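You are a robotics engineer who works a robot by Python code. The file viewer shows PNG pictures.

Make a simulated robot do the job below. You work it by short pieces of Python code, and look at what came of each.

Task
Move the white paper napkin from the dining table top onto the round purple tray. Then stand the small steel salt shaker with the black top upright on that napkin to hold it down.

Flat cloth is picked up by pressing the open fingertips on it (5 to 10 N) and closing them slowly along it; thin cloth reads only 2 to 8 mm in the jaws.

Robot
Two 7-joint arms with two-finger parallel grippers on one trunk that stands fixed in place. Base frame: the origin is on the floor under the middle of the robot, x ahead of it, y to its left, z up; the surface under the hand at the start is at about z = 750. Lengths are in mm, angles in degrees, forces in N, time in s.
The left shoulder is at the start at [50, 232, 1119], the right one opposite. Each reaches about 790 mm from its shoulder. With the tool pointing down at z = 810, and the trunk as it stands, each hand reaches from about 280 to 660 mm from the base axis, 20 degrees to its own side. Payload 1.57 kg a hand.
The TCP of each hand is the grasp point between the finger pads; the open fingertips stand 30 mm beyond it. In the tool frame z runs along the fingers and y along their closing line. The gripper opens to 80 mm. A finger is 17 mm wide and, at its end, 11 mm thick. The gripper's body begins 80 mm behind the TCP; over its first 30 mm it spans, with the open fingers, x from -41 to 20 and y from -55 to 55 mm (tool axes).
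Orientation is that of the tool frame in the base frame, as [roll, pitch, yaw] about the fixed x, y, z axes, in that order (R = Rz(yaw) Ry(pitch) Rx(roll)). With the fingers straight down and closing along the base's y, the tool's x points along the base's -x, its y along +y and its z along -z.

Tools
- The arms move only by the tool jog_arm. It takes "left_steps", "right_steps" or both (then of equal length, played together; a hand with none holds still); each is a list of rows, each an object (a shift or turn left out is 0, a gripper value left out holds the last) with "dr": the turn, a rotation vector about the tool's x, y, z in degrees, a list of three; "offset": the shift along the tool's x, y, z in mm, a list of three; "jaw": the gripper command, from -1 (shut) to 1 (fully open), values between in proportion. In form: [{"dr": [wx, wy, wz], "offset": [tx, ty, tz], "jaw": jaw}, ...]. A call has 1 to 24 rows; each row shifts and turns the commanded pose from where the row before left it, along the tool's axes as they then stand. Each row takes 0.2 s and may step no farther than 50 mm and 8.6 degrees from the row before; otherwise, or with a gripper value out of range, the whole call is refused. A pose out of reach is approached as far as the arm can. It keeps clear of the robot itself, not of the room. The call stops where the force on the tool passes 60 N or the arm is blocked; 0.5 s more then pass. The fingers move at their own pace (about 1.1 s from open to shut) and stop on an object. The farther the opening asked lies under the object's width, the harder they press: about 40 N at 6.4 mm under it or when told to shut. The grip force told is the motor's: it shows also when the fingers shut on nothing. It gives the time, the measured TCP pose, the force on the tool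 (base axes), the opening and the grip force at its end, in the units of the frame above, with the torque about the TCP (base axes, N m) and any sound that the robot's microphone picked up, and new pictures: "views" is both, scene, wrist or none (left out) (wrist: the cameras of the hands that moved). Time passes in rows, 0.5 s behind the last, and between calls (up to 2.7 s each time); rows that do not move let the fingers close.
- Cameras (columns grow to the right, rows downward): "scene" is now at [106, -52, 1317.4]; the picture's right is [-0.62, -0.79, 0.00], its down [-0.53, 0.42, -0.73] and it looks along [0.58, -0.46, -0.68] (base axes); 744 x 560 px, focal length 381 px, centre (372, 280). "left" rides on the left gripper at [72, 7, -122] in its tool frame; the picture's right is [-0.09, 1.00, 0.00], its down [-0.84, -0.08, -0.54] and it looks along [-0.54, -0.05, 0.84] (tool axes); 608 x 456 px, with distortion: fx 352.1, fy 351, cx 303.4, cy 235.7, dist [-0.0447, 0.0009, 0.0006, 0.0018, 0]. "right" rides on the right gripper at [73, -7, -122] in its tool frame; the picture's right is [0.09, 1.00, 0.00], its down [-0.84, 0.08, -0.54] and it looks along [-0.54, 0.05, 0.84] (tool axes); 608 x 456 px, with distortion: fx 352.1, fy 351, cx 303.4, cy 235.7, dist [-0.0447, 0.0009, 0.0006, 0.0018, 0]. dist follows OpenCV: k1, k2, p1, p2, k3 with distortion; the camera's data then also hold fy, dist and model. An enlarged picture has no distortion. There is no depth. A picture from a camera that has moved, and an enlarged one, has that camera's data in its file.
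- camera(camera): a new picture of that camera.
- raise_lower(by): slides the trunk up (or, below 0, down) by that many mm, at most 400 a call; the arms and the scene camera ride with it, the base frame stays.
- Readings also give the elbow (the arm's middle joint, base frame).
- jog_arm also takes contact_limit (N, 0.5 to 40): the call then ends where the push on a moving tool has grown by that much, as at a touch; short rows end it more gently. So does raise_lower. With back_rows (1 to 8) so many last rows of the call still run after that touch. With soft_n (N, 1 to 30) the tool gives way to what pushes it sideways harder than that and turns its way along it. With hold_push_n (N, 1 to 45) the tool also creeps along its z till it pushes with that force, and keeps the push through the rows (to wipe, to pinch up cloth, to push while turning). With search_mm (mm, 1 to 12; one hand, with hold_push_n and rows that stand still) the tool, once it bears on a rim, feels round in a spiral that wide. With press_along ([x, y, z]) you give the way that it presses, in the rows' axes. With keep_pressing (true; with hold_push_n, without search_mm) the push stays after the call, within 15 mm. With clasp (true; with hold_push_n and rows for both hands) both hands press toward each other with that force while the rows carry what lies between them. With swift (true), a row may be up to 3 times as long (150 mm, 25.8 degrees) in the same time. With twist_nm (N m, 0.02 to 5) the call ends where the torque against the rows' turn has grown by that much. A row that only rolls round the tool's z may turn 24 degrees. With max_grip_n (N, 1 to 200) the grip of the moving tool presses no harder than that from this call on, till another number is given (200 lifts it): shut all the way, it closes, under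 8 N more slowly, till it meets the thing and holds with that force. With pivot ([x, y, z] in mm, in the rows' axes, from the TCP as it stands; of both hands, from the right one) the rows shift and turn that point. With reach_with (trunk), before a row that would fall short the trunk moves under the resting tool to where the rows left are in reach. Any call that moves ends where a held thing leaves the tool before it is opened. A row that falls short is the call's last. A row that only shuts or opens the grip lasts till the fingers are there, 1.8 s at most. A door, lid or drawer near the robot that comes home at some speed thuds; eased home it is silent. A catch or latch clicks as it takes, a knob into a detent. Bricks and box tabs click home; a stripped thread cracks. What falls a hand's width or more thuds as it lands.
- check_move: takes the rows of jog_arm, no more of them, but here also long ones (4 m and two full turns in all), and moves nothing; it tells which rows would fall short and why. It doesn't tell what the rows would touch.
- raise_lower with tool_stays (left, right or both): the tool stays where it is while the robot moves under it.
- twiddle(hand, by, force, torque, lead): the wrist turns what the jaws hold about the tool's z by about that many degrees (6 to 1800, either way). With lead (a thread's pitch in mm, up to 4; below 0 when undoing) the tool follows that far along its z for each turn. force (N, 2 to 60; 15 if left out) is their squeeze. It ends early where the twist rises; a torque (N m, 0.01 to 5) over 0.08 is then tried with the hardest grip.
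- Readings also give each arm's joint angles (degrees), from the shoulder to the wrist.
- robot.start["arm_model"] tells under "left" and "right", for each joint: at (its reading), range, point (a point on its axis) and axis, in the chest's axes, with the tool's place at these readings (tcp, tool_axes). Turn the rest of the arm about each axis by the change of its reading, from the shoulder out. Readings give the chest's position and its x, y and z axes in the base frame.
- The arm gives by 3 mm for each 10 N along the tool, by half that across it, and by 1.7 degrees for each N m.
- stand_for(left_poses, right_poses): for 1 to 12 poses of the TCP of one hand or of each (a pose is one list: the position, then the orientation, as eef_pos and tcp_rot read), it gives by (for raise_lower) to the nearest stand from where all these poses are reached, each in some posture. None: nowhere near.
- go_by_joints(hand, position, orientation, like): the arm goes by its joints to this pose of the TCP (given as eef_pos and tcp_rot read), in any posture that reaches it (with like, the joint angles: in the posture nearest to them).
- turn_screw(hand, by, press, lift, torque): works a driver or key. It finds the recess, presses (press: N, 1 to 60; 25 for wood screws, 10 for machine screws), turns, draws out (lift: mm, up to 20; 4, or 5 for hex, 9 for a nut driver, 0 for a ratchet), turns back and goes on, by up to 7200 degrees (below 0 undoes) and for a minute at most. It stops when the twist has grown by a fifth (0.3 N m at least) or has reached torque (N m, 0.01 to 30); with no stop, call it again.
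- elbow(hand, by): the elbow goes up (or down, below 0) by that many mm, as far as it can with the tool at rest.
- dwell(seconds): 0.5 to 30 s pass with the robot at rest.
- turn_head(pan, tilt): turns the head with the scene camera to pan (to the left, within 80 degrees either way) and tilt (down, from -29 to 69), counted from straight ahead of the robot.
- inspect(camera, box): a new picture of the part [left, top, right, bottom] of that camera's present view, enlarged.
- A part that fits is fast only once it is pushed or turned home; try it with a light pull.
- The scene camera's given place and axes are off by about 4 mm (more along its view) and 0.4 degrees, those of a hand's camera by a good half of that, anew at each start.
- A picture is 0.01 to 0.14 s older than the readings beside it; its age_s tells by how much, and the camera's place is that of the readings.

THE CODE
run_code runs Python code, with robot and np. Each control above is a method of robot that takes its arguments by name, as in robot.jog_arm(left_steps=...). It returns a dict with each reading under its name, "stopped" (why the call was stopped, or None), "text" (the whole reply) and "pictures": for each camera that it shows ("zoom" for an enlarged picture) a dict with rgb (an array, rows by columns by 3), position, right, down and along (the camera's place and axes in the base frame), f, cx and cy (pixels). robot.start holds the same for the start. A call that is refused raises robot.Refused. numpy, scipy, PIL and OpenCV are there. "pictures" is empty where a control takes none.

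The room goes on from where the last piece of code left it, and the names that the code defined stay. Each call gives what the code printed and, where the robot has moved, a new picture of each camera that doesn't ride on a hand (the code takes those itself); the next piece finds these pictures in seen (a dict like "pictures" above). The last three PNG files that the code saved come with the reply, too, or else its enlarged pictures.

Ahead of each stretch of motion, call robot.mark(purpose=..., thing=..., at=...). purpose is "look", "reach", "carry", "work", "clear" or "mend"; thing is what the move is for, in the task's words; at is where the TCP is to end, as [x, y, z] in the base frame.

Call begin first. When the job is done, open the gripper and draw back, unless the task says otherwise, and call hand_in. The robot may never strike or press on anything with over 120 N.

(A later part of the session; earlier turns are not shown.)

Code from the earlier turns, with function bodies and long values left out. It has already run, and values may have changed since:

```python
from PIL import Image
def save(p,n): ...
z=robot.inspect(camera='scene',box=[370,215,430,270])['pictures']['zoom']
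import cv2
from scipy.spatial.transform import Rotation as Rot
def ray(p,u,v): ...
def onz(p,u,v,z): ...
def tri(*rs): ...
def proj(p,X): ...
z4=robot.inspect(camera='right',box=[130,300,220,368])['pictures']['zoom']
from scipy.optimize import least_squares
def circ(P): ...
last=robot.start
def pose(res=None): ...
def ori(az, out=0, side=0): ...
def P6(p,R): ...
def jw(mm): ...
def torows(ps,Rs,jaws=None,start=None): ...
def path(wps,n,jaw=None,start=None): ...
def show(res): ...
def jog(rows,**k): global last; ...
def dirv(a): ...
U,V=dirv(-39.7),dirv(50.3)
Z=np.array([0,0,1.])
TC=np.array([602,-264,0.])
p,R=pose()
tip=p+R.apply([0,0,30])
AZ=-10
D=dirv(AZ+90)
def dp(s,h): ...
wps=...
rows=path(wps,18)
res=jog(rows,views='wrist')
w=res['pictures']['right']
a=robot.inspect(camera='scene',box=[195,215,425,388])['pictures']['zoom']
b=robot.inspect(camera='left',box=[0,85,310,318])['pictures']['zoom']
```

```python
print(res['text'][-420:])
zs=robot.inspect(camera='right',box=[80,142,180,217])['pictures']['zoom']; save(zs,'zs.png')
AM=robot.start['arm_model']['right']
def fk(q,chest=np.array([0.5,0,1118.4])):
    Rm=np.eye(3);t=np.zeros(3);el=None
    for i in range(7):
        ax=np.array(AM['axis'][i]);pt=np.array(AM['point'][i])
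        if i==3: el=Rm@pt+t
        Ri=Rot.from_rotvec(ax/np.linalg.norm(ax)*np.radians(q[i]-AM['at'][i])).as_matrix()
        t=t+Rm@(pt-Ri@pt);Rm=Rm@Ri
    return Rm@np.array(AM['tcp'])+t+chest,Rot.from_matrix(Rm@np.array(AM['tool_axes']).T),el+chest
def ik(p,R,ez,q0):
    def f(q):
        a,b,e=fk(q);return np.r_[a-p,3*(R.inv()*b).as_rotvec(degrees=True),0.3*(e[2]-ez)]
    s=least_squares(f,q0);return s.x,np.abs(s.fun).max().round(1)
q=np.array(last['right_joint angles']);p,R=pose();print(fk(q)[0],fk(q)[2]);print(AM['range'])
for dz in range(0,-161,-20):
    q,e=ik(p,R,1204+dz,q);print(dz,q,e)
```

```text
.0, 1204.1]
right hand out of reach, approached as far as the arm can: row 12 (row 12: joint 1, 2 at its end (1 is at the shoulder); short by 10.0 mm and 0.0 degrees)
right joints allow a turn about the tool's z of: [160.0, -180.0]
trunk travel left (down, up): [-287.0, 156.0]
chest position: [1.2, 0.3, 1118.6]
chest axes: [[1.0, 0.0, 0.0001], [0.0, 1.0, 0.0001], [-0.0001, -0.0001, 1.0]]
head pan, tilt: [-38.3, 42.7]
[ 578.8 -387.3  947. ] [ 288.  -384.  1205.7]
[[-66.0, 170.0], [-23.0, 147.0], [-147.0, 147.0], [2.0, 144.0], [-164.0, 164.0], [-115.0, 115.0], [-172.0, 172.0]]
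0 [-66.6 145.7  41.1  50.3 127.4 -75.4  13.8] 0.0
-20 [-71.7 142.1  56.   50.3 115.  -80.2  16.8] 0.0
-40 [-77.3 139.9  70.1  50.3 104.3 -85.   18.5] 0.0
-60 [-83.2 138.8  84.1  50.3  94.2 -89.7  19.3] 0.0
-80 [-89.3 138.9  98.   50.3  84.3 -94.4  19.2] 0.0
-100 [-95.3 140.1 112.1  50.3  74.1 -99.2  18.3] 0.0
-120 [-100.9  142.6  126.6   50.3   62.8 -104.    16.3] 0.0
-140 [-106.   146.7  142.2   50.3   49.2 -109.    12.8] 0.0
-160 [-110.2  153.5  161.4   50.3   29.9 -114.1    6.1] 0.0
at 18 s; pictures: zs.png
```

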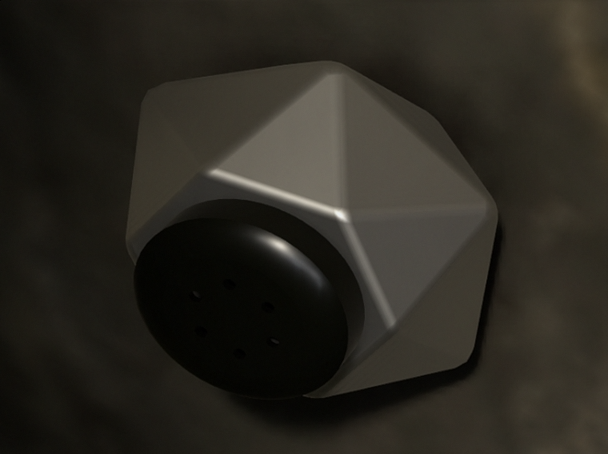

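```python
from scipy.optimize import minimize
RG=np.array(AM['range'])
def margin(p,R,dz,q0=None):
    ch=np.array([0.5,0,1118.4+dz]);q0=np.array(q0 if q0 is not None else [-55,138,30,65,125,-60,15.])
    def eq(x):
        a,b,e=fk(x[:7],ch);return np.r_[(a-p)/5,(R.inv()*b).as_rotvec(degrees=True)]
    s=minimize(lambda x:-x[7],np.r_[q0,0],method='SLSQP',constraints=[{'type':'eq','fun':eq},{'type':'ineq','fun':lambda x:np.r_[x[:7]-RG[:,0]-x[7],RG[:,1]-x[:7]-x[7]]}],options={'maxiter':150})
    return round(float(s.x[7]),1) if np.abs(eq(s.x)).max()<0.2 else None,s.x[:7]
p,R=pose()
print('now',[(dz,margin(p,R,dz)[0]) for dz in (0,-50,-100,-130,-150,-170)])
for az in (-10,0,10):
  for out in (15,20,25,30):
    print(az,out,'end',[(dz,margin(dp(163,0),ori(az,out),dz)[0]) for dz in (-100,-150,-200,-250,-280)],'mid',[(dz,margin(dp(85,112),ori(az,out),dz)[0]) for dz in (0,-250)])
print('cap',tri(ray(z,387,204),ray(z4,249,323),ray(zs,235,319)))
for qa,qb,qc in [((411,381),(336,151),(334,68)),((362,291),(332,259),(343,216)),((443,281),(251,229),(210,173)),((290,359),(419,222),(493,207))]:
    print(tri(ray(z,*qa),ray(z4,*qb),ray(zs,*qc)))
```

```text
now [(0, 0.3), (-50, 1.6), (-100, 0.8), (-130, -1.0), (-150, -3.6), (-170, -9.0)]
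-10 15 end [(-100, -7.7), (-150, -5.4), (-200, -4.3), (-250, -4.6), (-280, -5.7)] mid [(0, -0.4), (-250, -2.5)]
-10 20 end [(-100, -6.0), (-150, -3.5), (-200, -2.0), (-250, -1.9), (-280, -2.6)] mid [(0, 1.6), (-250, 2.0)]
-10 25 end [(-100, -4.6), (-150, -1.9), (-200, -0.2), (-250, 0.3), (-280, -0.0)] mid [(0, 3.1), (-250, 5.6)]
-10 30 end [(-100, -3.6), (-150, -0.6), (-200, 1.4), (-250, 2.2), (-280, 2.1)] mid [(0, 4.3), (-250, 8.6)]
0 15 end [(-100, -6.9), (-150, -4.6), (-200, -3.3), (-250, -3.5), (-280, -4.5)] mid [(0, 0.2), (-250, -1.7)]
0 20 end [(-100, -4.9), (-150, -2.3), (-200, -0.8), (-250, -0.5), (-280, -1.1)] mid [(0, 2.4), (-250, 3.1)]
0 25 end [(-100, -3.3), (-150, -0.4), (-200, 1.4), (-250, 2.0), (-280, 1.7)] mid [(0, 4.2), (-250, 7.0)]
0 30 end [(-100, -2.1), (-150, 1.1), (-200, 3.2), (-250, 4.2), (-280, 4.1)] mid [(0, 5.7), (-250, 10.3)]
10 15 end [(-100, -6.4), (-150, -4.0), (-200, -2.7), (-250, -2.8), (-280, -3.8)] mid [(0, 0.5), (-250, -1.3)]
10 20 end [(-100, -4.2), (-150, -1.5), (-200, 0.1), (-250, 0.4), (-280, -0.2)] mid [(0, 2.8), (-250, 3.8)]
10 25 end [(-100, -2.4), (-150, 0.6), (-200, 2.5), (-250, 3.2), (-280, 2.9)] mid [(0, 4.8), (-250, 7.8)]
10 30 end [(-100, -0.9), (-150, 2.4), (-200, 4.6), (-250, 5.6), (-280, 5.6)] mid [(0, 6.4), (-250, 11.3)]
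cap (array([ 635.6, -558.2,  789.8]), [1.4274550573958424, 1.5439051029437634, 0.4501860553613333])
(array([ 608.2, -543.7,  762.1]), [1.6304562630254482, 1.942869538869596, 0.7760376101682039])
(array([ 625. , -541.7,  779.1]), [1.5421907538127078, 1.7084271401002682, 0.4028146705826559])
(array([ 616.2, -558.8,  779.3]), [1.6922009668287685, 1.7338698090925526, 0.4562807340126006])
(array([ 633.7, -528. ,  760. ]), [0.9803527133031588, 1.3293724495419732, 0.3629948070331643])
at 18 s; pictures: none, as the robot has not moved
```

```python
p,R=pose()
for qa,qb in [((551,274),(156,208)),((453,150),(183,360)),((501,174),(74,253)),((615,195),(50,243))]:
    X,e=tri(ray(a,*qa),ray(b,*qb));print(X,e[0],R.inv().apply(X-p))
def bytip(t,R): return (np.array(t,float)-R.apply([0,0,30]),R)
mid=bytip([596,-305,863],ori(0,19))
end=bytip([602,-232,757],ori(3,24));end2=bytip([601,-207,757],ori(3,24))
for nm,x in (('mid',mid),('end',end),('end2',end2)):
    print(nm,x[0],[(dz,margin(*x,dz)[0]) for dz in (0,-100,-200,-230,-260)])
print('shaker',[(out,margin(np.array([626,-553,779.]),ori(-27,out),-230)) for out in (30,35,40)])
rows=path([bytip([587,-345,897],ori(-5,10)),mid],8)
print(robot.check_move(right_steps=rows)['text'])
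```

```text
[ 547.6 -382.3  752.4] 0.5815776214165816 [ 38.6  -1.2 192.6]
[ 655.8 -384.5  790.6] 5.024275309182786 [-69.9  16.2 159.2]
[ 509.7 -323.1  896.7] 0.956045057784597 [80.  50.8 46.6]
[ 550.3 -437.2  790.2] 1.3083517645961285 [ 24.4 -54.5 155.2]
mid [ 586.2 -305.   891.4] [(0, 2.8), (-100, 7.6), (-200, 7.2), (-230, 5.7), (-260, 3.3)]
end [ 589.8 -232.6  784.4] [(0, -9.7), (-100, -0.8), (-200, 4.0), (-230, 4.6), (-260, 4.7)]
end2 [ 588.8 -207.6  784.4] [(0, -11.1), (-100, -2.7), (-200, 1.9), (-230, 2.4), (-260, 2.4)]
shaker [(30, (5.4, array([-60.6, 141.6,  21.6,  39.6, 136.3, -51.9,  12.2]))), (35, (9.5, array([-56.5, 137.5,  23.8,  49.9, 124.2, -44.6,  20.8]))), (40, (12.5, array([-53.5, 134.5,  23.7,  57.8, 113.2, -38.3,  29.9])))]
max step 17.6 3.5
every row is in reach
at 18 s; pictures: scene
```

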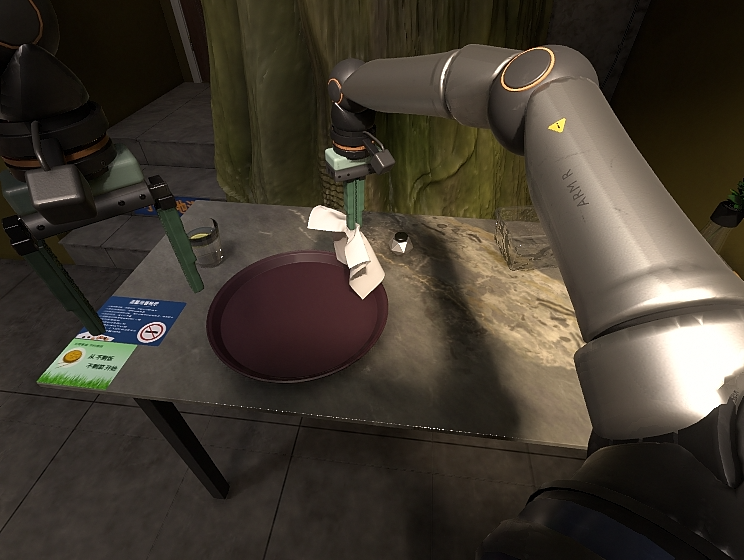

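```python
robot.mark(purpose='carry',thing='white paper napkin',at=[float(x) for x in end[0]])
res=jog(rows,views='wrist');print([t for t in res['text'].split('\n') if 'reach' in t or 'sound' in t])
w=res['pictures']['right'];save(w,'w.png')
a=robot.inspect(camera='scene',box=[195,215,425,388])['pictures']['zoom']; save(a,'a.png')
b=robot.inspect(camera='left',box=[0,85,310,318])['pictures']['zoom']; save(b,'b.png')
```

```text
{'stopped': None, 'clock': 20.1, 'right_eef_pos': [585.6, -305.2, 890.5], 'right_tcp_rot': [-179.9, 19.0, -179.6], 'right_wrist_force': [0.6, -0.1, -0.1], 'right_ft_torque': [0.02, -0.03, -0.04], 'right_finger_gap': 1.9, 'right_gripper_force': 39.7, 'right_joint angles': [-62.3, 145.2, 34.7, 78.6, 113.4, -43.7, 29.7], 'right_elbow': [276.9, -392.2, 1219.8], 'chest position': [1.1, 0.3, 1118.6]}
[]
at 20 s; pictures: scene, w.png, a.png, b.png
```

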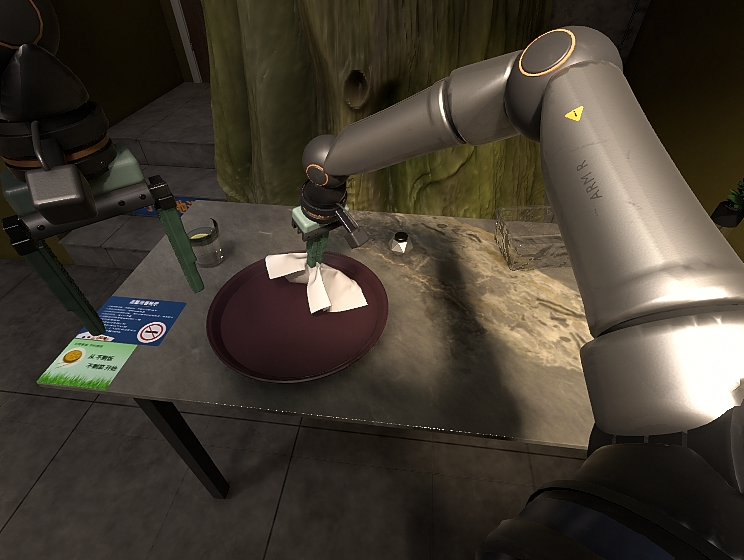

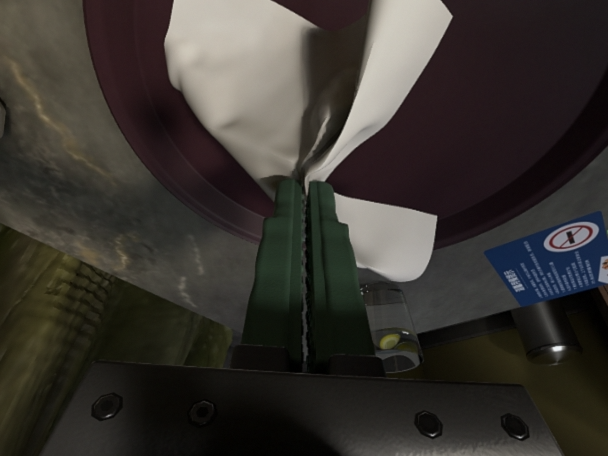

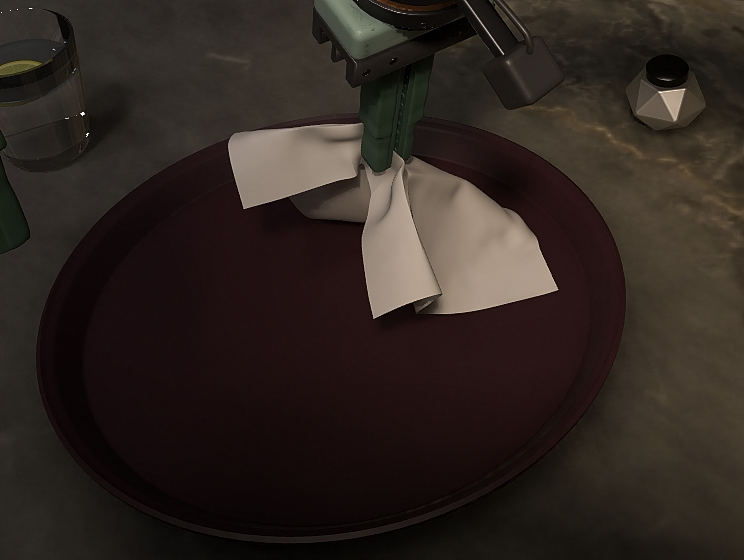

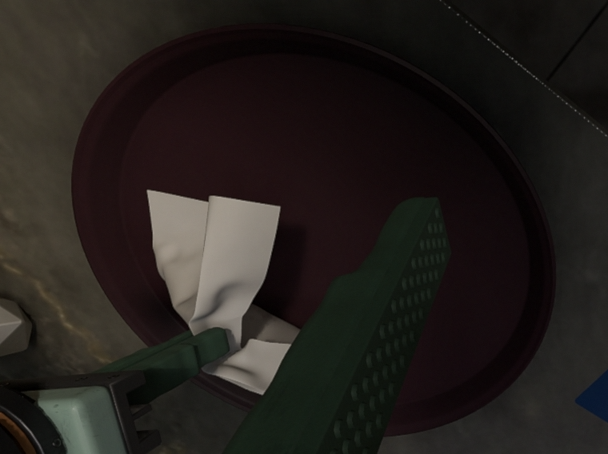

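```python
a2=robot.inspect(camera='scene',box=[255,235,380,329])['pictures']['zoom']
b2=robot.inspect(camera='left',box=[60,170,220,290])['pictures']['zoom']
w2=robot.inspect(camera='right',box=[140,0,480,290])['pictures']['zoom']
def saveg(p,n,g=0.6): Image.fromarray((255*(p['rgb']/255.)**g).astype(np.uint8)).save(n)
saveg(a2,'a.png');saveg(b2,'b.png');saveg(w2,'w.png')
p,R=pose()
for qa,qb in [((558,289),(147,190)),((373,318),(280,206)),((442,293),(210,196))]:
    X,e=tri(ray(a,*qa),ray(b,*qb));print(X,e[0],R.inv().apply(X-p))
print(tri(ray(a,243,208),ray(w,437,215)))
for q in [(290,200),(305,217),(360,222)]: print(onz(a,*q,754),onz(a,*q,775))
```

```text
[ 529.1 -374.4  760.6] 0.7279648399457398 [ 96.1 -68.6 104.4]
[ 521.7 -244.5  828.9] 0.9602820490160748 [80.1 61.2 37.5]
[ 508.9 -280.6  835.2] 0.8447341056720853 [90.4 25.2 27.3]
(array([ 625.7, -224.2,  842.7]), [1.0627103237965996, 1.0627103237965423])
[ 712.3 -285.5  754. ] [ 689.7 -276.8  775. ]
[ 691.  -285.2  754. ] [ 669.2 -276.5  775. ]
[ 664.  -311.5  754. ] [ 643.2 -301.9  775. ]
at 20 s; pictures: a.png, b.png, w.png
```

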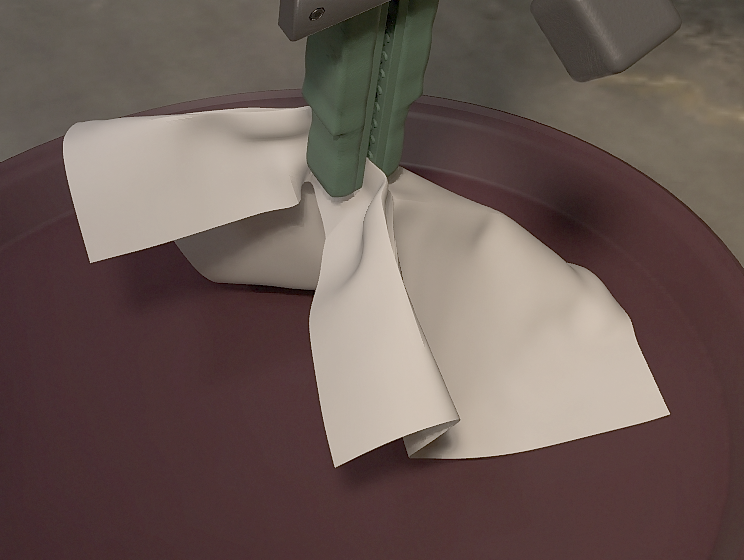

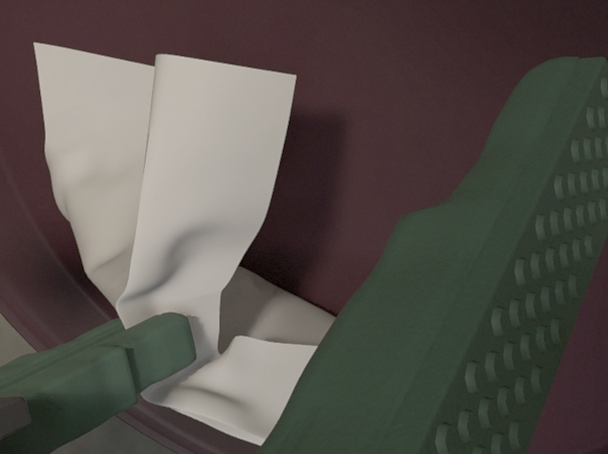

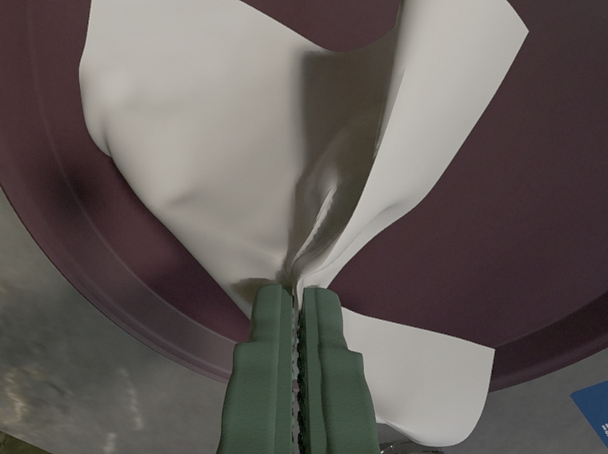

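```python
for out in (16,19,22):
    m1=bytip([582,-255,852],ori(12,out));m2=bytip([584,-238,800],ori(16,out));end=bytip([592,-234,757],ori(16,out));end2=bytip([585,-210,757],ori(16,out))
    for nm,x in (('m1',m1),('m2',m2),('end',end),('end2',end2)):
        print(out,nm,x[0],[(dz,margin(*x,dz)[0]) for dz in (0,-150,-180,-210,-240)])
```

```text
16 m1 [ 573.9 -256.7  880.8] [(0, 0.3), (-150, 5.6), (-180, 5.3), (-210, 4.4), (-240, 2.8)]
16 m2 [ 576.1 -240.3  828.8] [(0, -5.0), (-150, 3.6), (-180, 4.1), (-210, 4.1), (-240, 3.6)]
16 end [ 584.1 -236.3  785.8] [(0, -10.3), (-150, 0.8), (-180, 1.8), (-210, 2.5), (-240, 2.6)]
16 end2 [ 577.1 -212.3  785.8] [(0, -10.8), (-150, -0.2), (-180, 0.8), (-210, 1.4), (-240, 1.6)]
19 m1 [ 572.4 -257.   880.4] [(0, 1.6), (-150, 7.5), (-180, 7.4), (-210, 6.6), (-240, 5.3)]
19 m2 [ 574.6 -240.7  828.4] [(0, -3.8), (-150, 5.3), (-180, 6.0), (-210, 6.1), (-240, 5.7)]
19 end [ 582.6 -236.7  785.4] [(0, -9.2), (-150, 2.4), (-180, 3.6), (-210, 4.3), (-240, 4.6)]
19 end2 [ 575.6 -212.7  785.4] [(0, -9.8), (-150, 1.4), (-180, 2.5), (-210, 3.2), (-240, 3.5)]
22 m1 [ 571.  -257.3  879.8] [(0, 2.9), (-150, 9.3), (-180, 9.3), (-210, 8.7), (-240, 7.6)]
22 m2 [ 573.2 -241.1  827.8] [(0, -2.8), (-150, 7.0), (-180, 7.7), (-210, 8.0), (-240, 7.8)]
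22 end [ 581.2 -237.1  784.8] [(0, -8.3), (-150, 3.9), (-180, 5.2), (-210, 6.0), (-240, 6.5)]
22 end2 [ 574.2 -213.1  784.8] [(0, -8.9), (-150, 2.8), (-180, 4.1), (-210, 4.9), (-240, 5.3)]
at 20 s; pictures: none, as the robot has not moved
```

```python
m1=bytip([583,-257,850],ori(12,20));m2=bytip([584,-238,800],ori(16,20));end=bytip([592,-234,757],ori(16,20))
robot.mark(purpose='carry',thing='white paper napkin',at=[float(x) for x in end[0]])
last=robot.raise_lower(by=-200,tool_stays='right');show(last);print(last['left_eef_pos'])
rows=path([m1,m2],9)
t=robot.check_move(right_steps=rows)['text'];print(t)
if last['stopped'] is None and t.startswith('every row'):
    res=jog(rows)
w=robot.camera(camera='right')['pictures']['right'];saveg(w,'w.png')
Sn=robot.camera(camera='scene')['pictures']['scene'];u,v=proj(Sn,[602,-264,760]);print(u,v)
BOX=[int(u-130),int(v-100),int(u+130),int(v+95)]
a=robot.inspect(camera='scene',box=BOX)['pictures']['zoom']; saveg(a,'a.png')
b=robot.camera(camera='left')['pictures']['left']; saveg(b,'b.png')
```

```text
{'stopped': None, 'clock': 23.9, 'right_eef_pos': [586.5, -305.3, 894.1], 'right_tcp_rot': [180.0, 18.9, -179.6], 'right_wrist_force': [-0.2, 0.0, 0.3], 'right_ft_torque': [0.01, -0.03, -0.05], 'right_finger_gap': 1.9, 'right_gripper_force': 40.3, 'right_joint angles': [-46.2, 146.7, 43.3, 67.8, 123.1, -70.6, 19.7], 'right_elbow': [242.6, -381.5, 1085.0], 'chest position': [0.5, 0.7, 919.5]}
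[440.6, -41.9, 874.4]
max step 14.9 3.7
every row is in reach
{'stopped': None, 'clock': 26.1, 'right_eef_pos': [574.5, -242.1, 826.6], 'right_tcp_rot': [179.9, 19.8, -164.1], 'right_wrist_force': [-0.2, -0.3, 0.6], 'right_ft_torque': [-0.01, -0.03, 0.0], 'right_finger_gap': 1.9, 'right_gripper_force': 39.9, 'right_joint angles': [-52.4, 144.4, 49.1, 80.3, 117.0, -61.6, 16.8], 'right_elbow': [256.6, -391.0, 1056.5], 'chest position': [-0.9, -0.0, 917.7]}
286.15336999022435 224.48361870401538
at 26 s; pictures: scene, w.png, a.png, b.png
```

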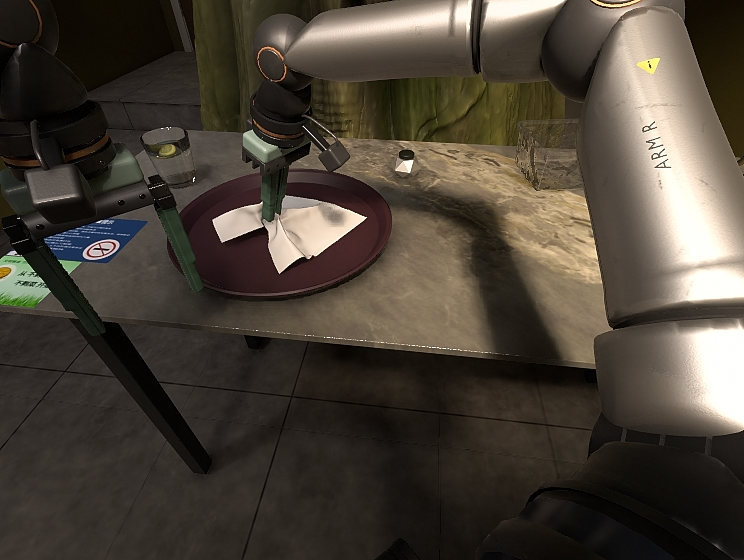

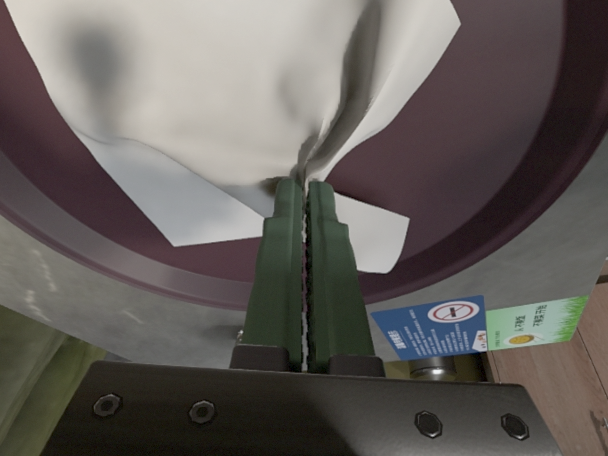

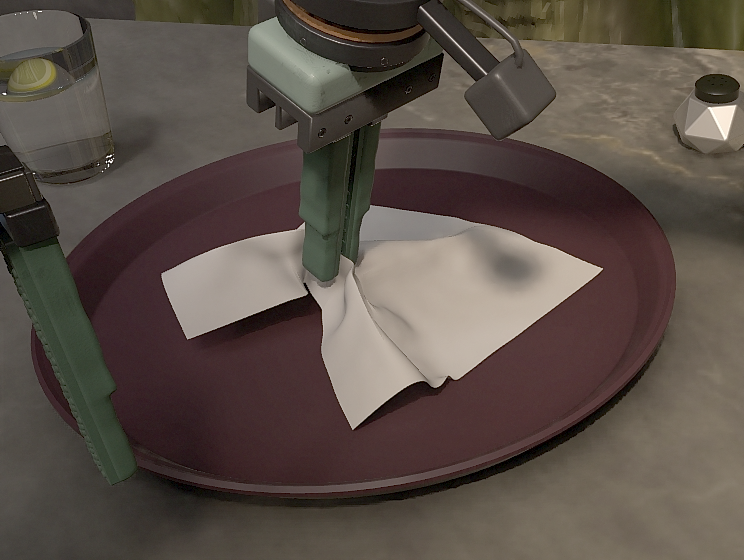

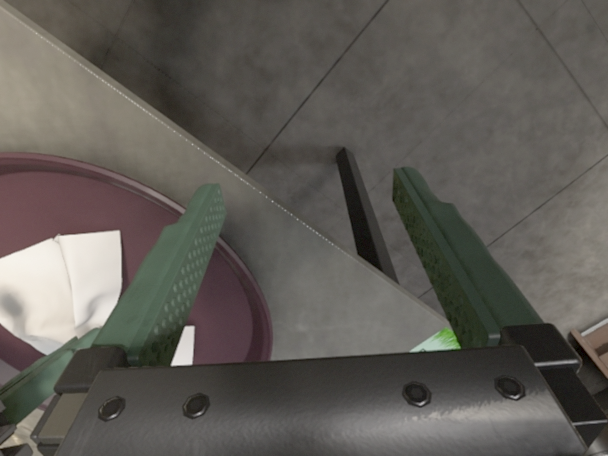

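```python
print('near trail',onz(a,602,268,755))
print('far trail',onz(w,175,246,755))
print('near lead',tri(ray(a,353,429),ray(w,461,24),ray(b,121,231)))
print('far lead',tri(ray(a,188,338),ray(w,410,218),ray(b,195,326)))
print('ridge',tri(ray(a,478,228),ray(w,118,140)))
print(onz(w,72,128,755),onz(w,260,237,755))
p,R=pose();print(p+R.apply([0,0,30]))
```

```text
near trail [ 543.4 -384.7  755. ]
far trail [ 720.6 -298.8  755. ]
near lead (array([ 505.6, -199.4,  755.1]), [0.3365258778394031, 0.9527041000331827, 0.6348807594742919])
far lead (array([ 606.5, -159.4,  769.8]), [0.8990219466464641, 0.45844828193204, 0.5074102355283479])
ridge (array([ 601.2, -332.7,  775.8]), [3.6236999629598836, 3.6236999629597424])
[ 625.5 -363.4  755. ] [ 682.1 -238.6  755. ]
[ 584.3 -239.3  798.4]
at 26 s; pictures: none, as the robot has not moved
```

```python
Re=ori(23,19)
e1=bytip([577,-226,764],Re)
print(margin(*bytip([577,-226,755],Re),-200)[0],margin(*bytip([565,-199,755],Re),-200)[0])
rows=path([e1],5)
dn=[float(x) for x in Re.inv().apply([0,0,-1.5])]
rows2=[{'offset':dn}]*10
t=robot.check_move(right_steps=rows+rows2+[{'offset':[0,30,0]}])['text'];print(t)
if t.startswith('every row'):
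    robot.mark(purpose='carry',thing='white paper napkin',at=[float(x) for x in e1[0]-Z*8])
    res=jog(rows+rows2,contact_limit=3)
w=robot.camera(camera='right')['pictures']['right'];saveg(w,'w.png')
a=robot.inspect(camera='scene',box=BOX)['pictures']['zoom']; saveg(a,'a.png')
p,R=pose();print(p+R.apply([8.5,0,30]))
```

```text
5.8 4.9
max step 10.6 2.0
every row is in reach
{'stopped': "stopped in row 11 (right hand): the force on the tool changed by as much as was asked; the commanded pose now lies on the row's line, as far along as the tool got", 'clock': 29.6, 'right_eef_pos': [566.6, -228.5, 785.4], 'right_tcp_rot': [179.9, 19.0, -157.0], 'right_wrist_force': [0.1, -0.7, 1.4], 'right_ft_torque': [0.02, 0.0, -0.02], 'right_finger_gap': 1.9, 'right_gripper_force': 40.3, 'right_joint angles': [-56.3, 143.7, 49.1, 83.1, 115.6, -57.4, 12.0], 'right_elbow': [260.8, -395.3, 1043.7], 'chest position': [-1.0, -0.0, 917.6]}
[ 568.2 -227.8  754.3]
at 30 s; pictures: scene, w.png, a.png
```

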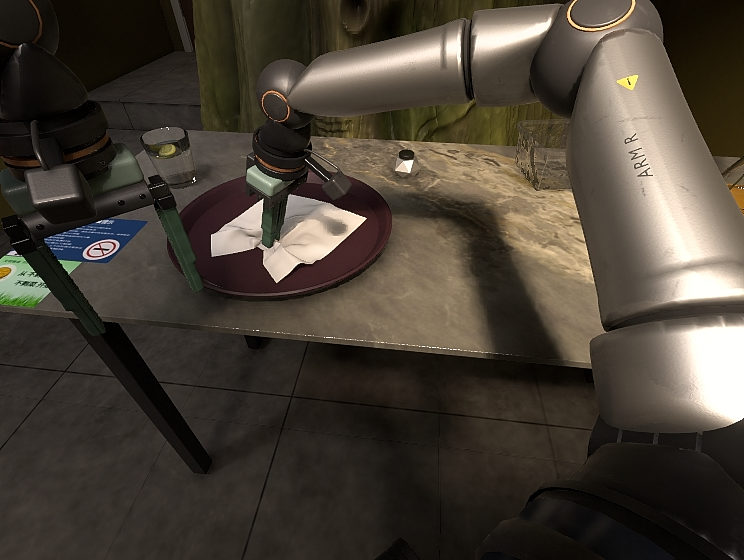

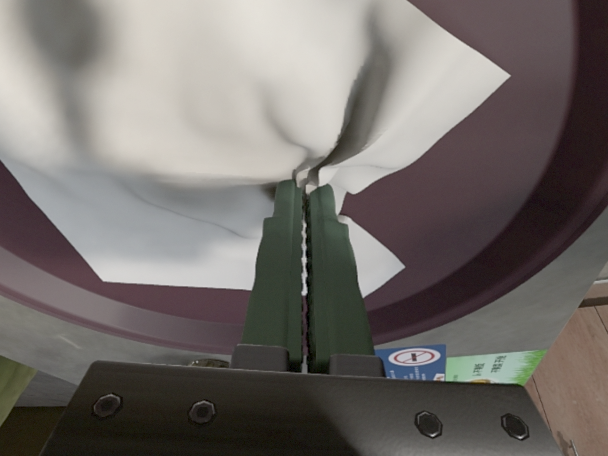

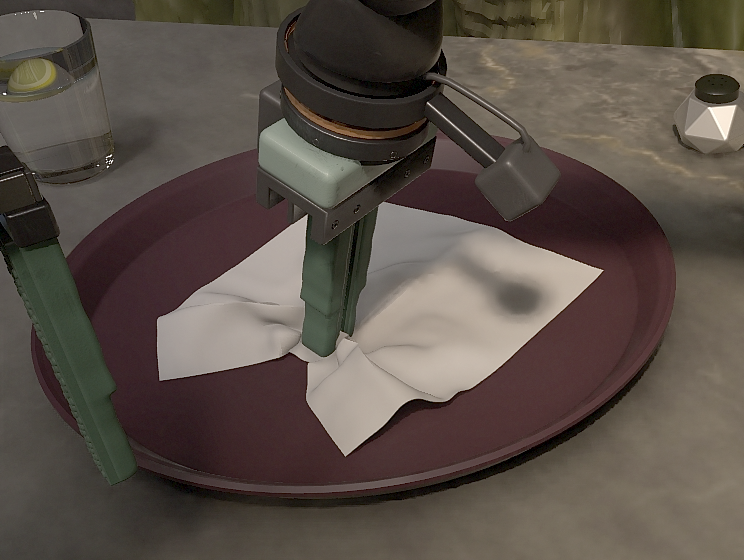

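```python
p,R=pose()
gs=[12,18,24,30,36,42,48,53,58];prev=2;rows=[{}]*2
for g in gs:
    rows.append({'jaw':jw(g),'offset':[0,(g-prev)/2*0.93,0]});prev=g
robot.mark(purpose='work',thing='white paper napkin',at=[float(x) for x in p+R.apply([0,26,0])])
res=jog(rows,hold_push_n=4,press_along=[float(x) for x in R.inv().apply([0,0,-1])])
w=robot.camera(camera='right')['pictures']['right'];saveg(w,'w.png')
a=robot.inspect(camera='scene',box=BOX)['pictures']['zoom']; saveg(a,'a.png')
```

```text
{'stopped': None, 'clock': 32.2, 'right_eef_pos': [556.1, -206.4, 786.2], 'right_tcp_rot': [-179.8, 19.3, -157.1], 'right_wrist_force': [1.0, -0.5, 4.2], 'right_ft_torque': [0.04, 0.03, 0.0], 'right_finger_gap': 57.6, 'right_gripper_force': 0.0, 'right_joint angles': [-55.0, 145.4, 48.7, 86.9, 114.5, -55.8, 17.2], 'right_elbow': [262.8, -387.8, 1051.4], 'chest position': [-1.2, 0.1, 917.7]}
at 32 s; pictures: scene, w.png, a.png
```

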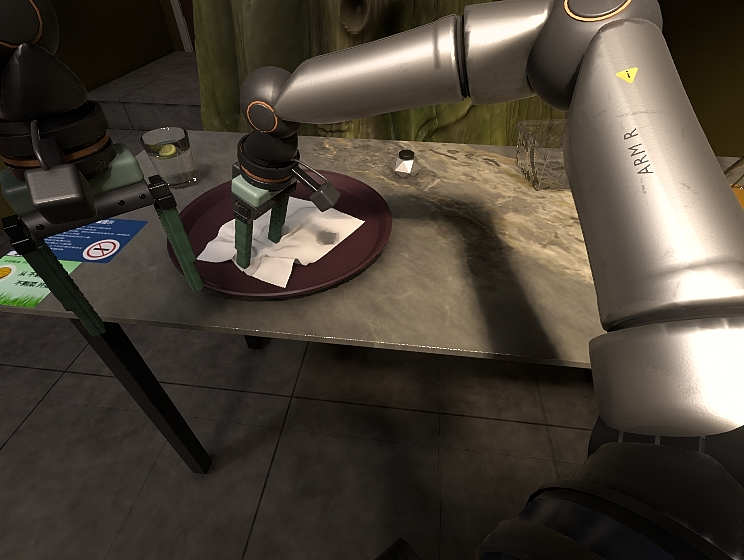

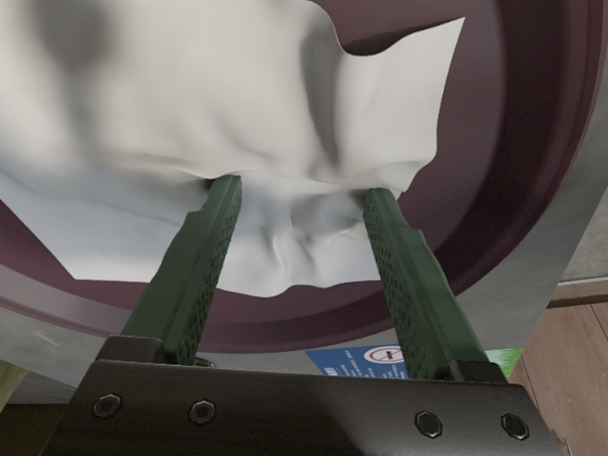

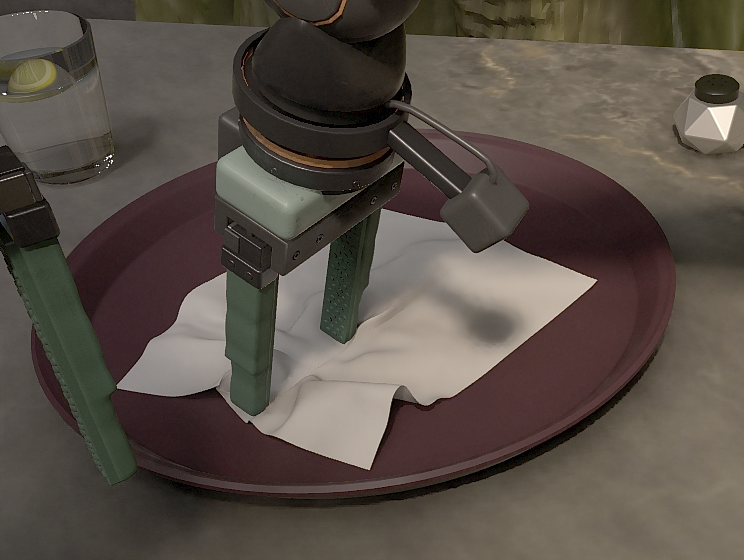

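```python
zn=robot.inspect(camera='scene',box=[372,135,440,186])['pictures']['zoom']; saveg(zn,'zn.png',0.7)
for zz in (760,763,766):
    Q=np.array([onz(zs,*q,zz) for q in [(128,245),(146,92),(334,66),(495,208),(470,361)]]);c,e=circ(Q)
    print(zz,c,e,np.degrees(np.arctan2(Q[:,1]-c[1],Q[:,0]-c[0])))
for zz in (788,791,794): print(zz,onz(zs,235,319,zz))
```

```text
760 [ 635.5 -558.6   31.1] 0.10440095530533355 [ -91.3 -146.9  153.3   93.6   34.8]
763 [ 634.2 -556.8   30.8] 0.10337169841951876 [ -91.3 -146.9  153.3   93.6   34.8]
766 [ 632.9 -555.1   30.5] 0.10234244158966632 [ -91.3 -146.9  153.3   93.6   34.8]
788 [ 636.  -559.5  788. ]
791 [ 634.5 -557.5  791. ]
794 [ 633.1 -555.6  794. ]
at 32 s; pictures: zn.png
```

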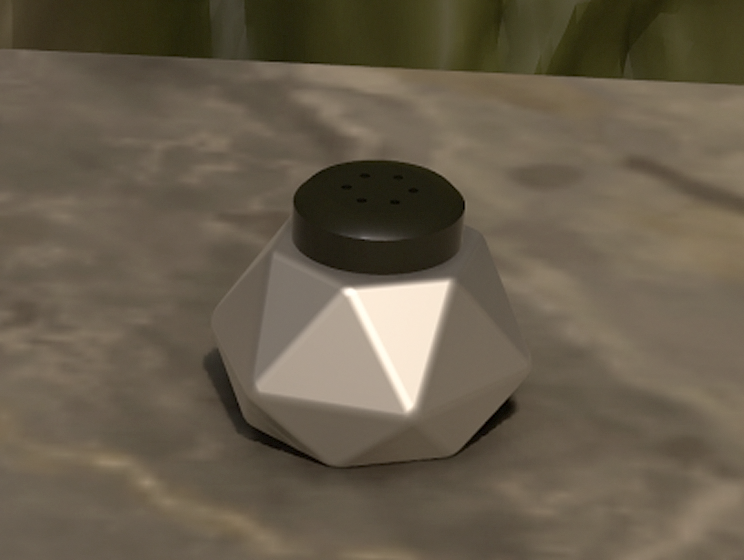

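```python
print('cap',tri(ray(zn,380,189),ray(zs,235,319)),tri(ray(zn,380,189),ray(z,387,204)))
print('belt',tri(ray(zn,410,413),ray(zs,334,68)),tri(ray(zn,255,389),ray(zs,493,207)))
print('shoulder',tri(ray(zn,349,290),ray(zs,343,216)))
B1,B2=onz(zn,335,467,750),onz(zn,456,457,750);print(B1,B2,np.linalg.norm(B1-B2))
n=np.cross(B2-B1,Z);n/=np.linalg.norm(n);n*=np.sign(n@U);cb=(B1+B2)/2+n*np.linalg.norm(B1-B2)*0.866;print('base centre',cb)
def hat(p,q,xy):
    o,d=ray(p,*q);t=((np.array(xy[:2])-o[:2])@d[:2])/(d[:2]@d[:2]);return o+t*d
print('cap',hat(zn,(380,189),cb),'belt',hat(zn,(410,413),cb+30.5*dirv(153.3)),hat(zn,(255,389),cb+30.5*dirv(93.5)))
```

```text
cap (array([ 635.2, -557.7,  790.1]), [0.3949880927169465, 0.3949880927168577]) (array([ 631.7, -553.9,  792.3]), [0.01707248299966512, 0.017072482999529643])
belt (array([ 607.9, -543.2,  761.7]), [0.7374776139272935, 0.737477613927019]) (array([ 632.8, -526.9,  761.5]), [0.1057216443224032, 0.10572164432254647])
shoulder (array([ 624.5, -541.3,  779.5]), [0.2720671820750383, 0.2720671820751916])
[ 617.7 -533.6  750. ] [ 606.8 -553.6  750. ] 22.778085352105197
base centre [ 629.5 -553.1  750. ]
cap [ 630.2 -552.4  793.3] belt [ 603.6 -538.   764.9] [ 627.9 -522.4  764.8]
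at 32 s; pictures: none, as the robot has not moved
```

```python
SC=np.array([633.,-556,763.5]);Rg=ori(-26.5,32)
zt=Rg.apply([0,0,1]);tipg=SC+zt*6.8;pg=tipg-30*zt;print(tipg,pg,pg+Rg.apply([8.5,0,30]),margin(pg,Rg,-200)[0])
print([(az,margin(*bytip([608,-275,762],ori(az,32)),-200)[0]) for az in (-26.5,-15,-5,5)])
p,R=pose()
up=(p+np.array([-3,-6,45]),ori(22,20))
rows1=torows([p+(up[0]-p)*f for f in (0.15,0.5,1)],[R,ori(22.5,19.6),up[1]],[None]*3)
pre=(pg-zt*60,Rg)
allr=path([up,(np.array([572,-370,872.]),ori(-4,27)),(pre[0]+np.array([-8,12,14]),ori(-25,32)),pre],17,jaw=1)
for x in allr[:4]: x.pop('jaw')
t=robot.check_move(right_steps=allr+[{'offset':[0,0,30]}]*2)['text'];print(t)
if t.startswith('every row'):
    robot.mark(purpose='reach',thing='steel salt shaker with the black top',at=[float(x) for x in pg])
    res=jog(allr,views='wrist')
    w=res['pictures']['right'];saveg(w,'w.png')
    a=robot.inspect(camera='scene',box=BOX)['pictures']['zoom']; saveg(a,'a.png',0.8)
```

```text
[ 636.2 -557.6  757.7] [ 622.  -550.5  783.2] [ 629.8 -554.4  753.2] 7.3
[(-26.5, 3.3), (-15, 6.6), (-5, 8.9), (5, 10.7)]
max step 39.9 5.4
every row is in reach
{'stopped': None, 'clock': 36.3, 'right_eef_pos': [595.5, -533.6, 830.6], 'right_tcp_rot': [-179.9, 31.9, 153.8], 'right_wrist_force': [1.0, -1.2, -0.4], 'right_ft_torque': [0.04, 0.0, 0.0], 'right_finger_gap': 79.9, 'right_gripper_force': 0.0, 'right_joint angles': [-51.0, 129.4, 35.8, 60.5, 106.8, -55.1, 28.1], 'right_elbow': [212.4, -450.6, 1029.7], 'chest position': [-1.0, -0.0, 917.7]}
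at 36 s; pictures: scene, w.png, a.png
```

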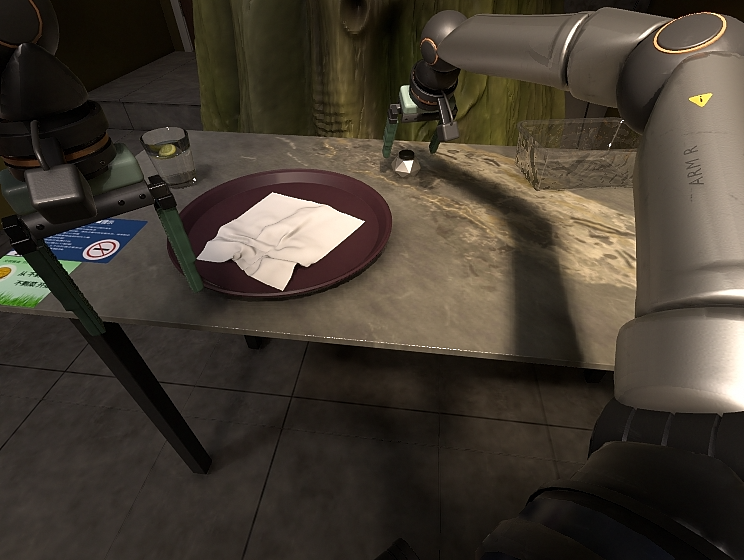

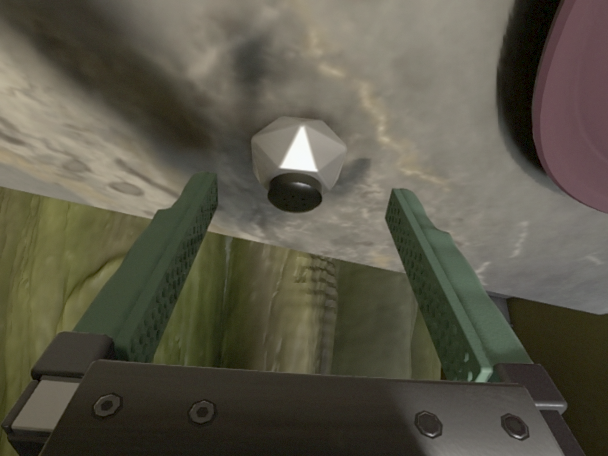

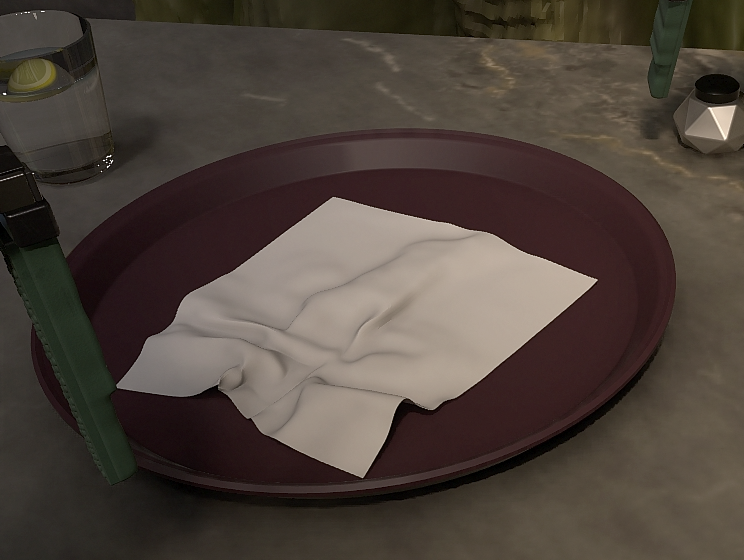

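```python
zw=robot.inspect(camera='right',box=[225,105,375,218])['pictures']['zoom']; saveg(zw,'zw.png',0.7)
an=robot.inspect(camera='scene',box=[190,175,372,311])['pictures']['zoom']
im=np.clip((an['rgb'].astype(float)-60)*2.0,0,255).astype(np.uint8).copy()
for x in range(520,701,40):
    for y in range(-340,-159,40):
        u,v=proj(an,[x,y,755]);cv2.circle(im,(int(u),int(v)),2,(255,0,0),-1)
        if x in(520,600,680) and y in (-340,-260,-180): cv2.putText(im,f'{x},{y}',(int(u)+3,int(v)),0,0.35,(0,0,255),1)
Image.fromarray(im).save('an.png')
bn=robot.inspect(camera='left',box=[0,170,260,365])['pictures']['zoom']; saveg(bn,'bn.png',1.0)
C=np.array([onz(a,*q,755) for q in [(334,197),(598,280),(362,478),(117,388)]]);print(C,C.mean(0),np.linalg.norm((C-TC)[:,:2],axis=1))
```

```text
[[ 717.3 -298.4  755. ]
 [ 535.  -375.2  755. ]
 [ 472.4 -186.1  755. ]
 [ 611.  -118.5  755. ]] [ 583.9 -244.5  755. ] [120.3 129.9 151.2 145.8]
at 36 s; pictures: zw.png, an.png, bn.png
```

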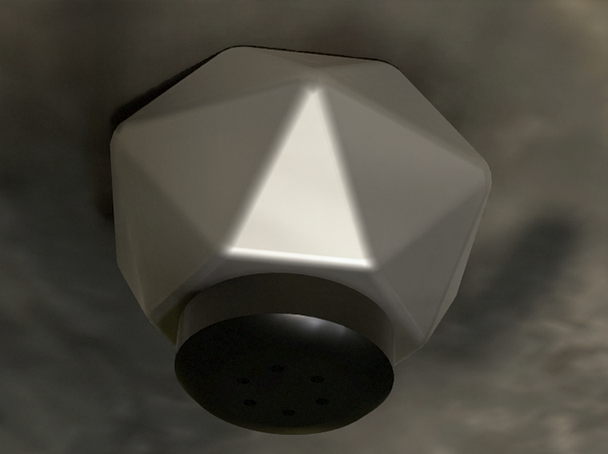

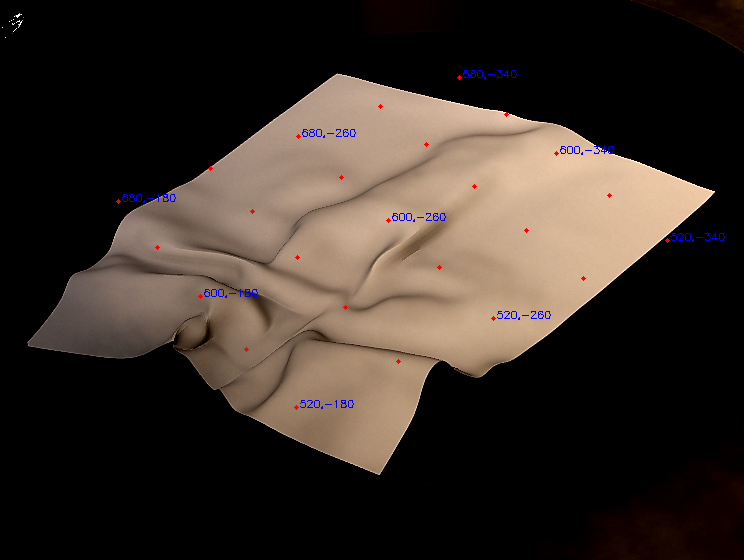

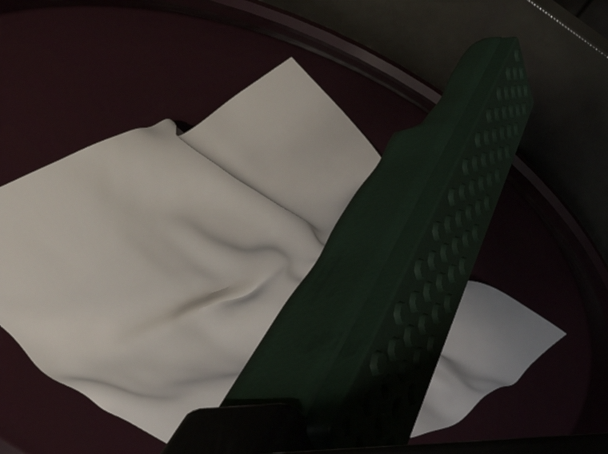

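```python
print('cap',tri(ray(zw,283,390),ray(zs,235,319)))
print('belt',tri(ray(zw,314,82),ray(zs,334,68)),tri(ray(zw,490,170),ray(zs,493,207)),tri(ray(zw,113,133),ray(zs,147,93)))
print('sh',tri(ray(zw,372,266),ray(zs,343,216)),tri(ray(zw,227,252),ray(zs,210,173)))
B1,B2=onz(zw,232,45,750),onz(zw,392,61,750);print(B1,B2,np.linalg.norm(B1-B2),(B1+B2)/2+dirv(-26.5)*0.866*np.linalg.norm(B1-B2))
print(pose()[0],pre[0])
```

```text
cap (array([ 633.1, -556.7,  794.4]), [1.1780840290784342, 1.1780840290785672])
belt (array([ 606.6, -543.1,  765.4]), [1.0920716668502188, 1.0920716668503798]) (array([ 631.9, -526.6,  764.3]), [0.9095386838946999, 0.9095386838950865]) (array([ 608.3, -574.1,  764.1]), [1.006475429233134, 1.006475429233174])
sh (array([ 622.7, -540.2,  784.1]), [1.0755492729850815, 1.0755492729851903]) (array([ 614.2, -557.5,  783.9]), [1.1328268762109, 1.132826876210975])
[ 611.7 -559.5  750. ] [ 622. -539.  750.] 22.927380188548533 [ 634.6 -558.1  750. ]
[ 595.5 -533.6  830.6] [ 593.5 -536.3  834.1]
at 36 s; pictures: none, as the robot has not moved
```

```python
SC=np.array([633.8,-557.3,764]);pg=SC+zt*7-30*zt
robot.mark(purpose='reach',thing='steel salt shaker with the black top',at=[float(x) for x in pg])
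rows=path([(pg,Rg)],6)+[{},{'jaw':-1}]
res=jog(rows,max_grip_n=25,views='wrist')
w=res['pictures']['right'];saveg(w,'w.png')
zg=robot.inspect(camera='right',box=[205,125,405,275])['pictures']['zoom']; saveg(zg,'zg.png',0.7)
zn2=robot.inspect(camera='scene',box=[362,120,452,188])['pictures']['zoom']; saveg(zn2,'zn.png',0.7)
pG,RGr=pose();print(pg)
```

```text
max step 13.4 0.1
{'stopped': None, 'clock': 39.1, 'right_eef_pos': [622.8, -551.6, 784.1], 'right_tcp_rot': [-179.8, 31.9, 153.4], 'right_wrist_force': [-0.9, -0.1, 0.5], 'right_ft_torque': [-0.03, -0.03, -0.02], 'right_finger_gap': 50.4, 'right_gripper_force': 15.3, 'right_joint angles': [-64.4, 133.5, 40.0, 46.9, 112.6, -51.0, 21.4], 'right_elbow': [248.8, -434.4, 994.8], 'chest position': [-1.0, -0.0, 917.7]}
[ 622.9 -551.9  783.5]
at 39 s; pictures: scene, w.png, zg.png, zn.png
```

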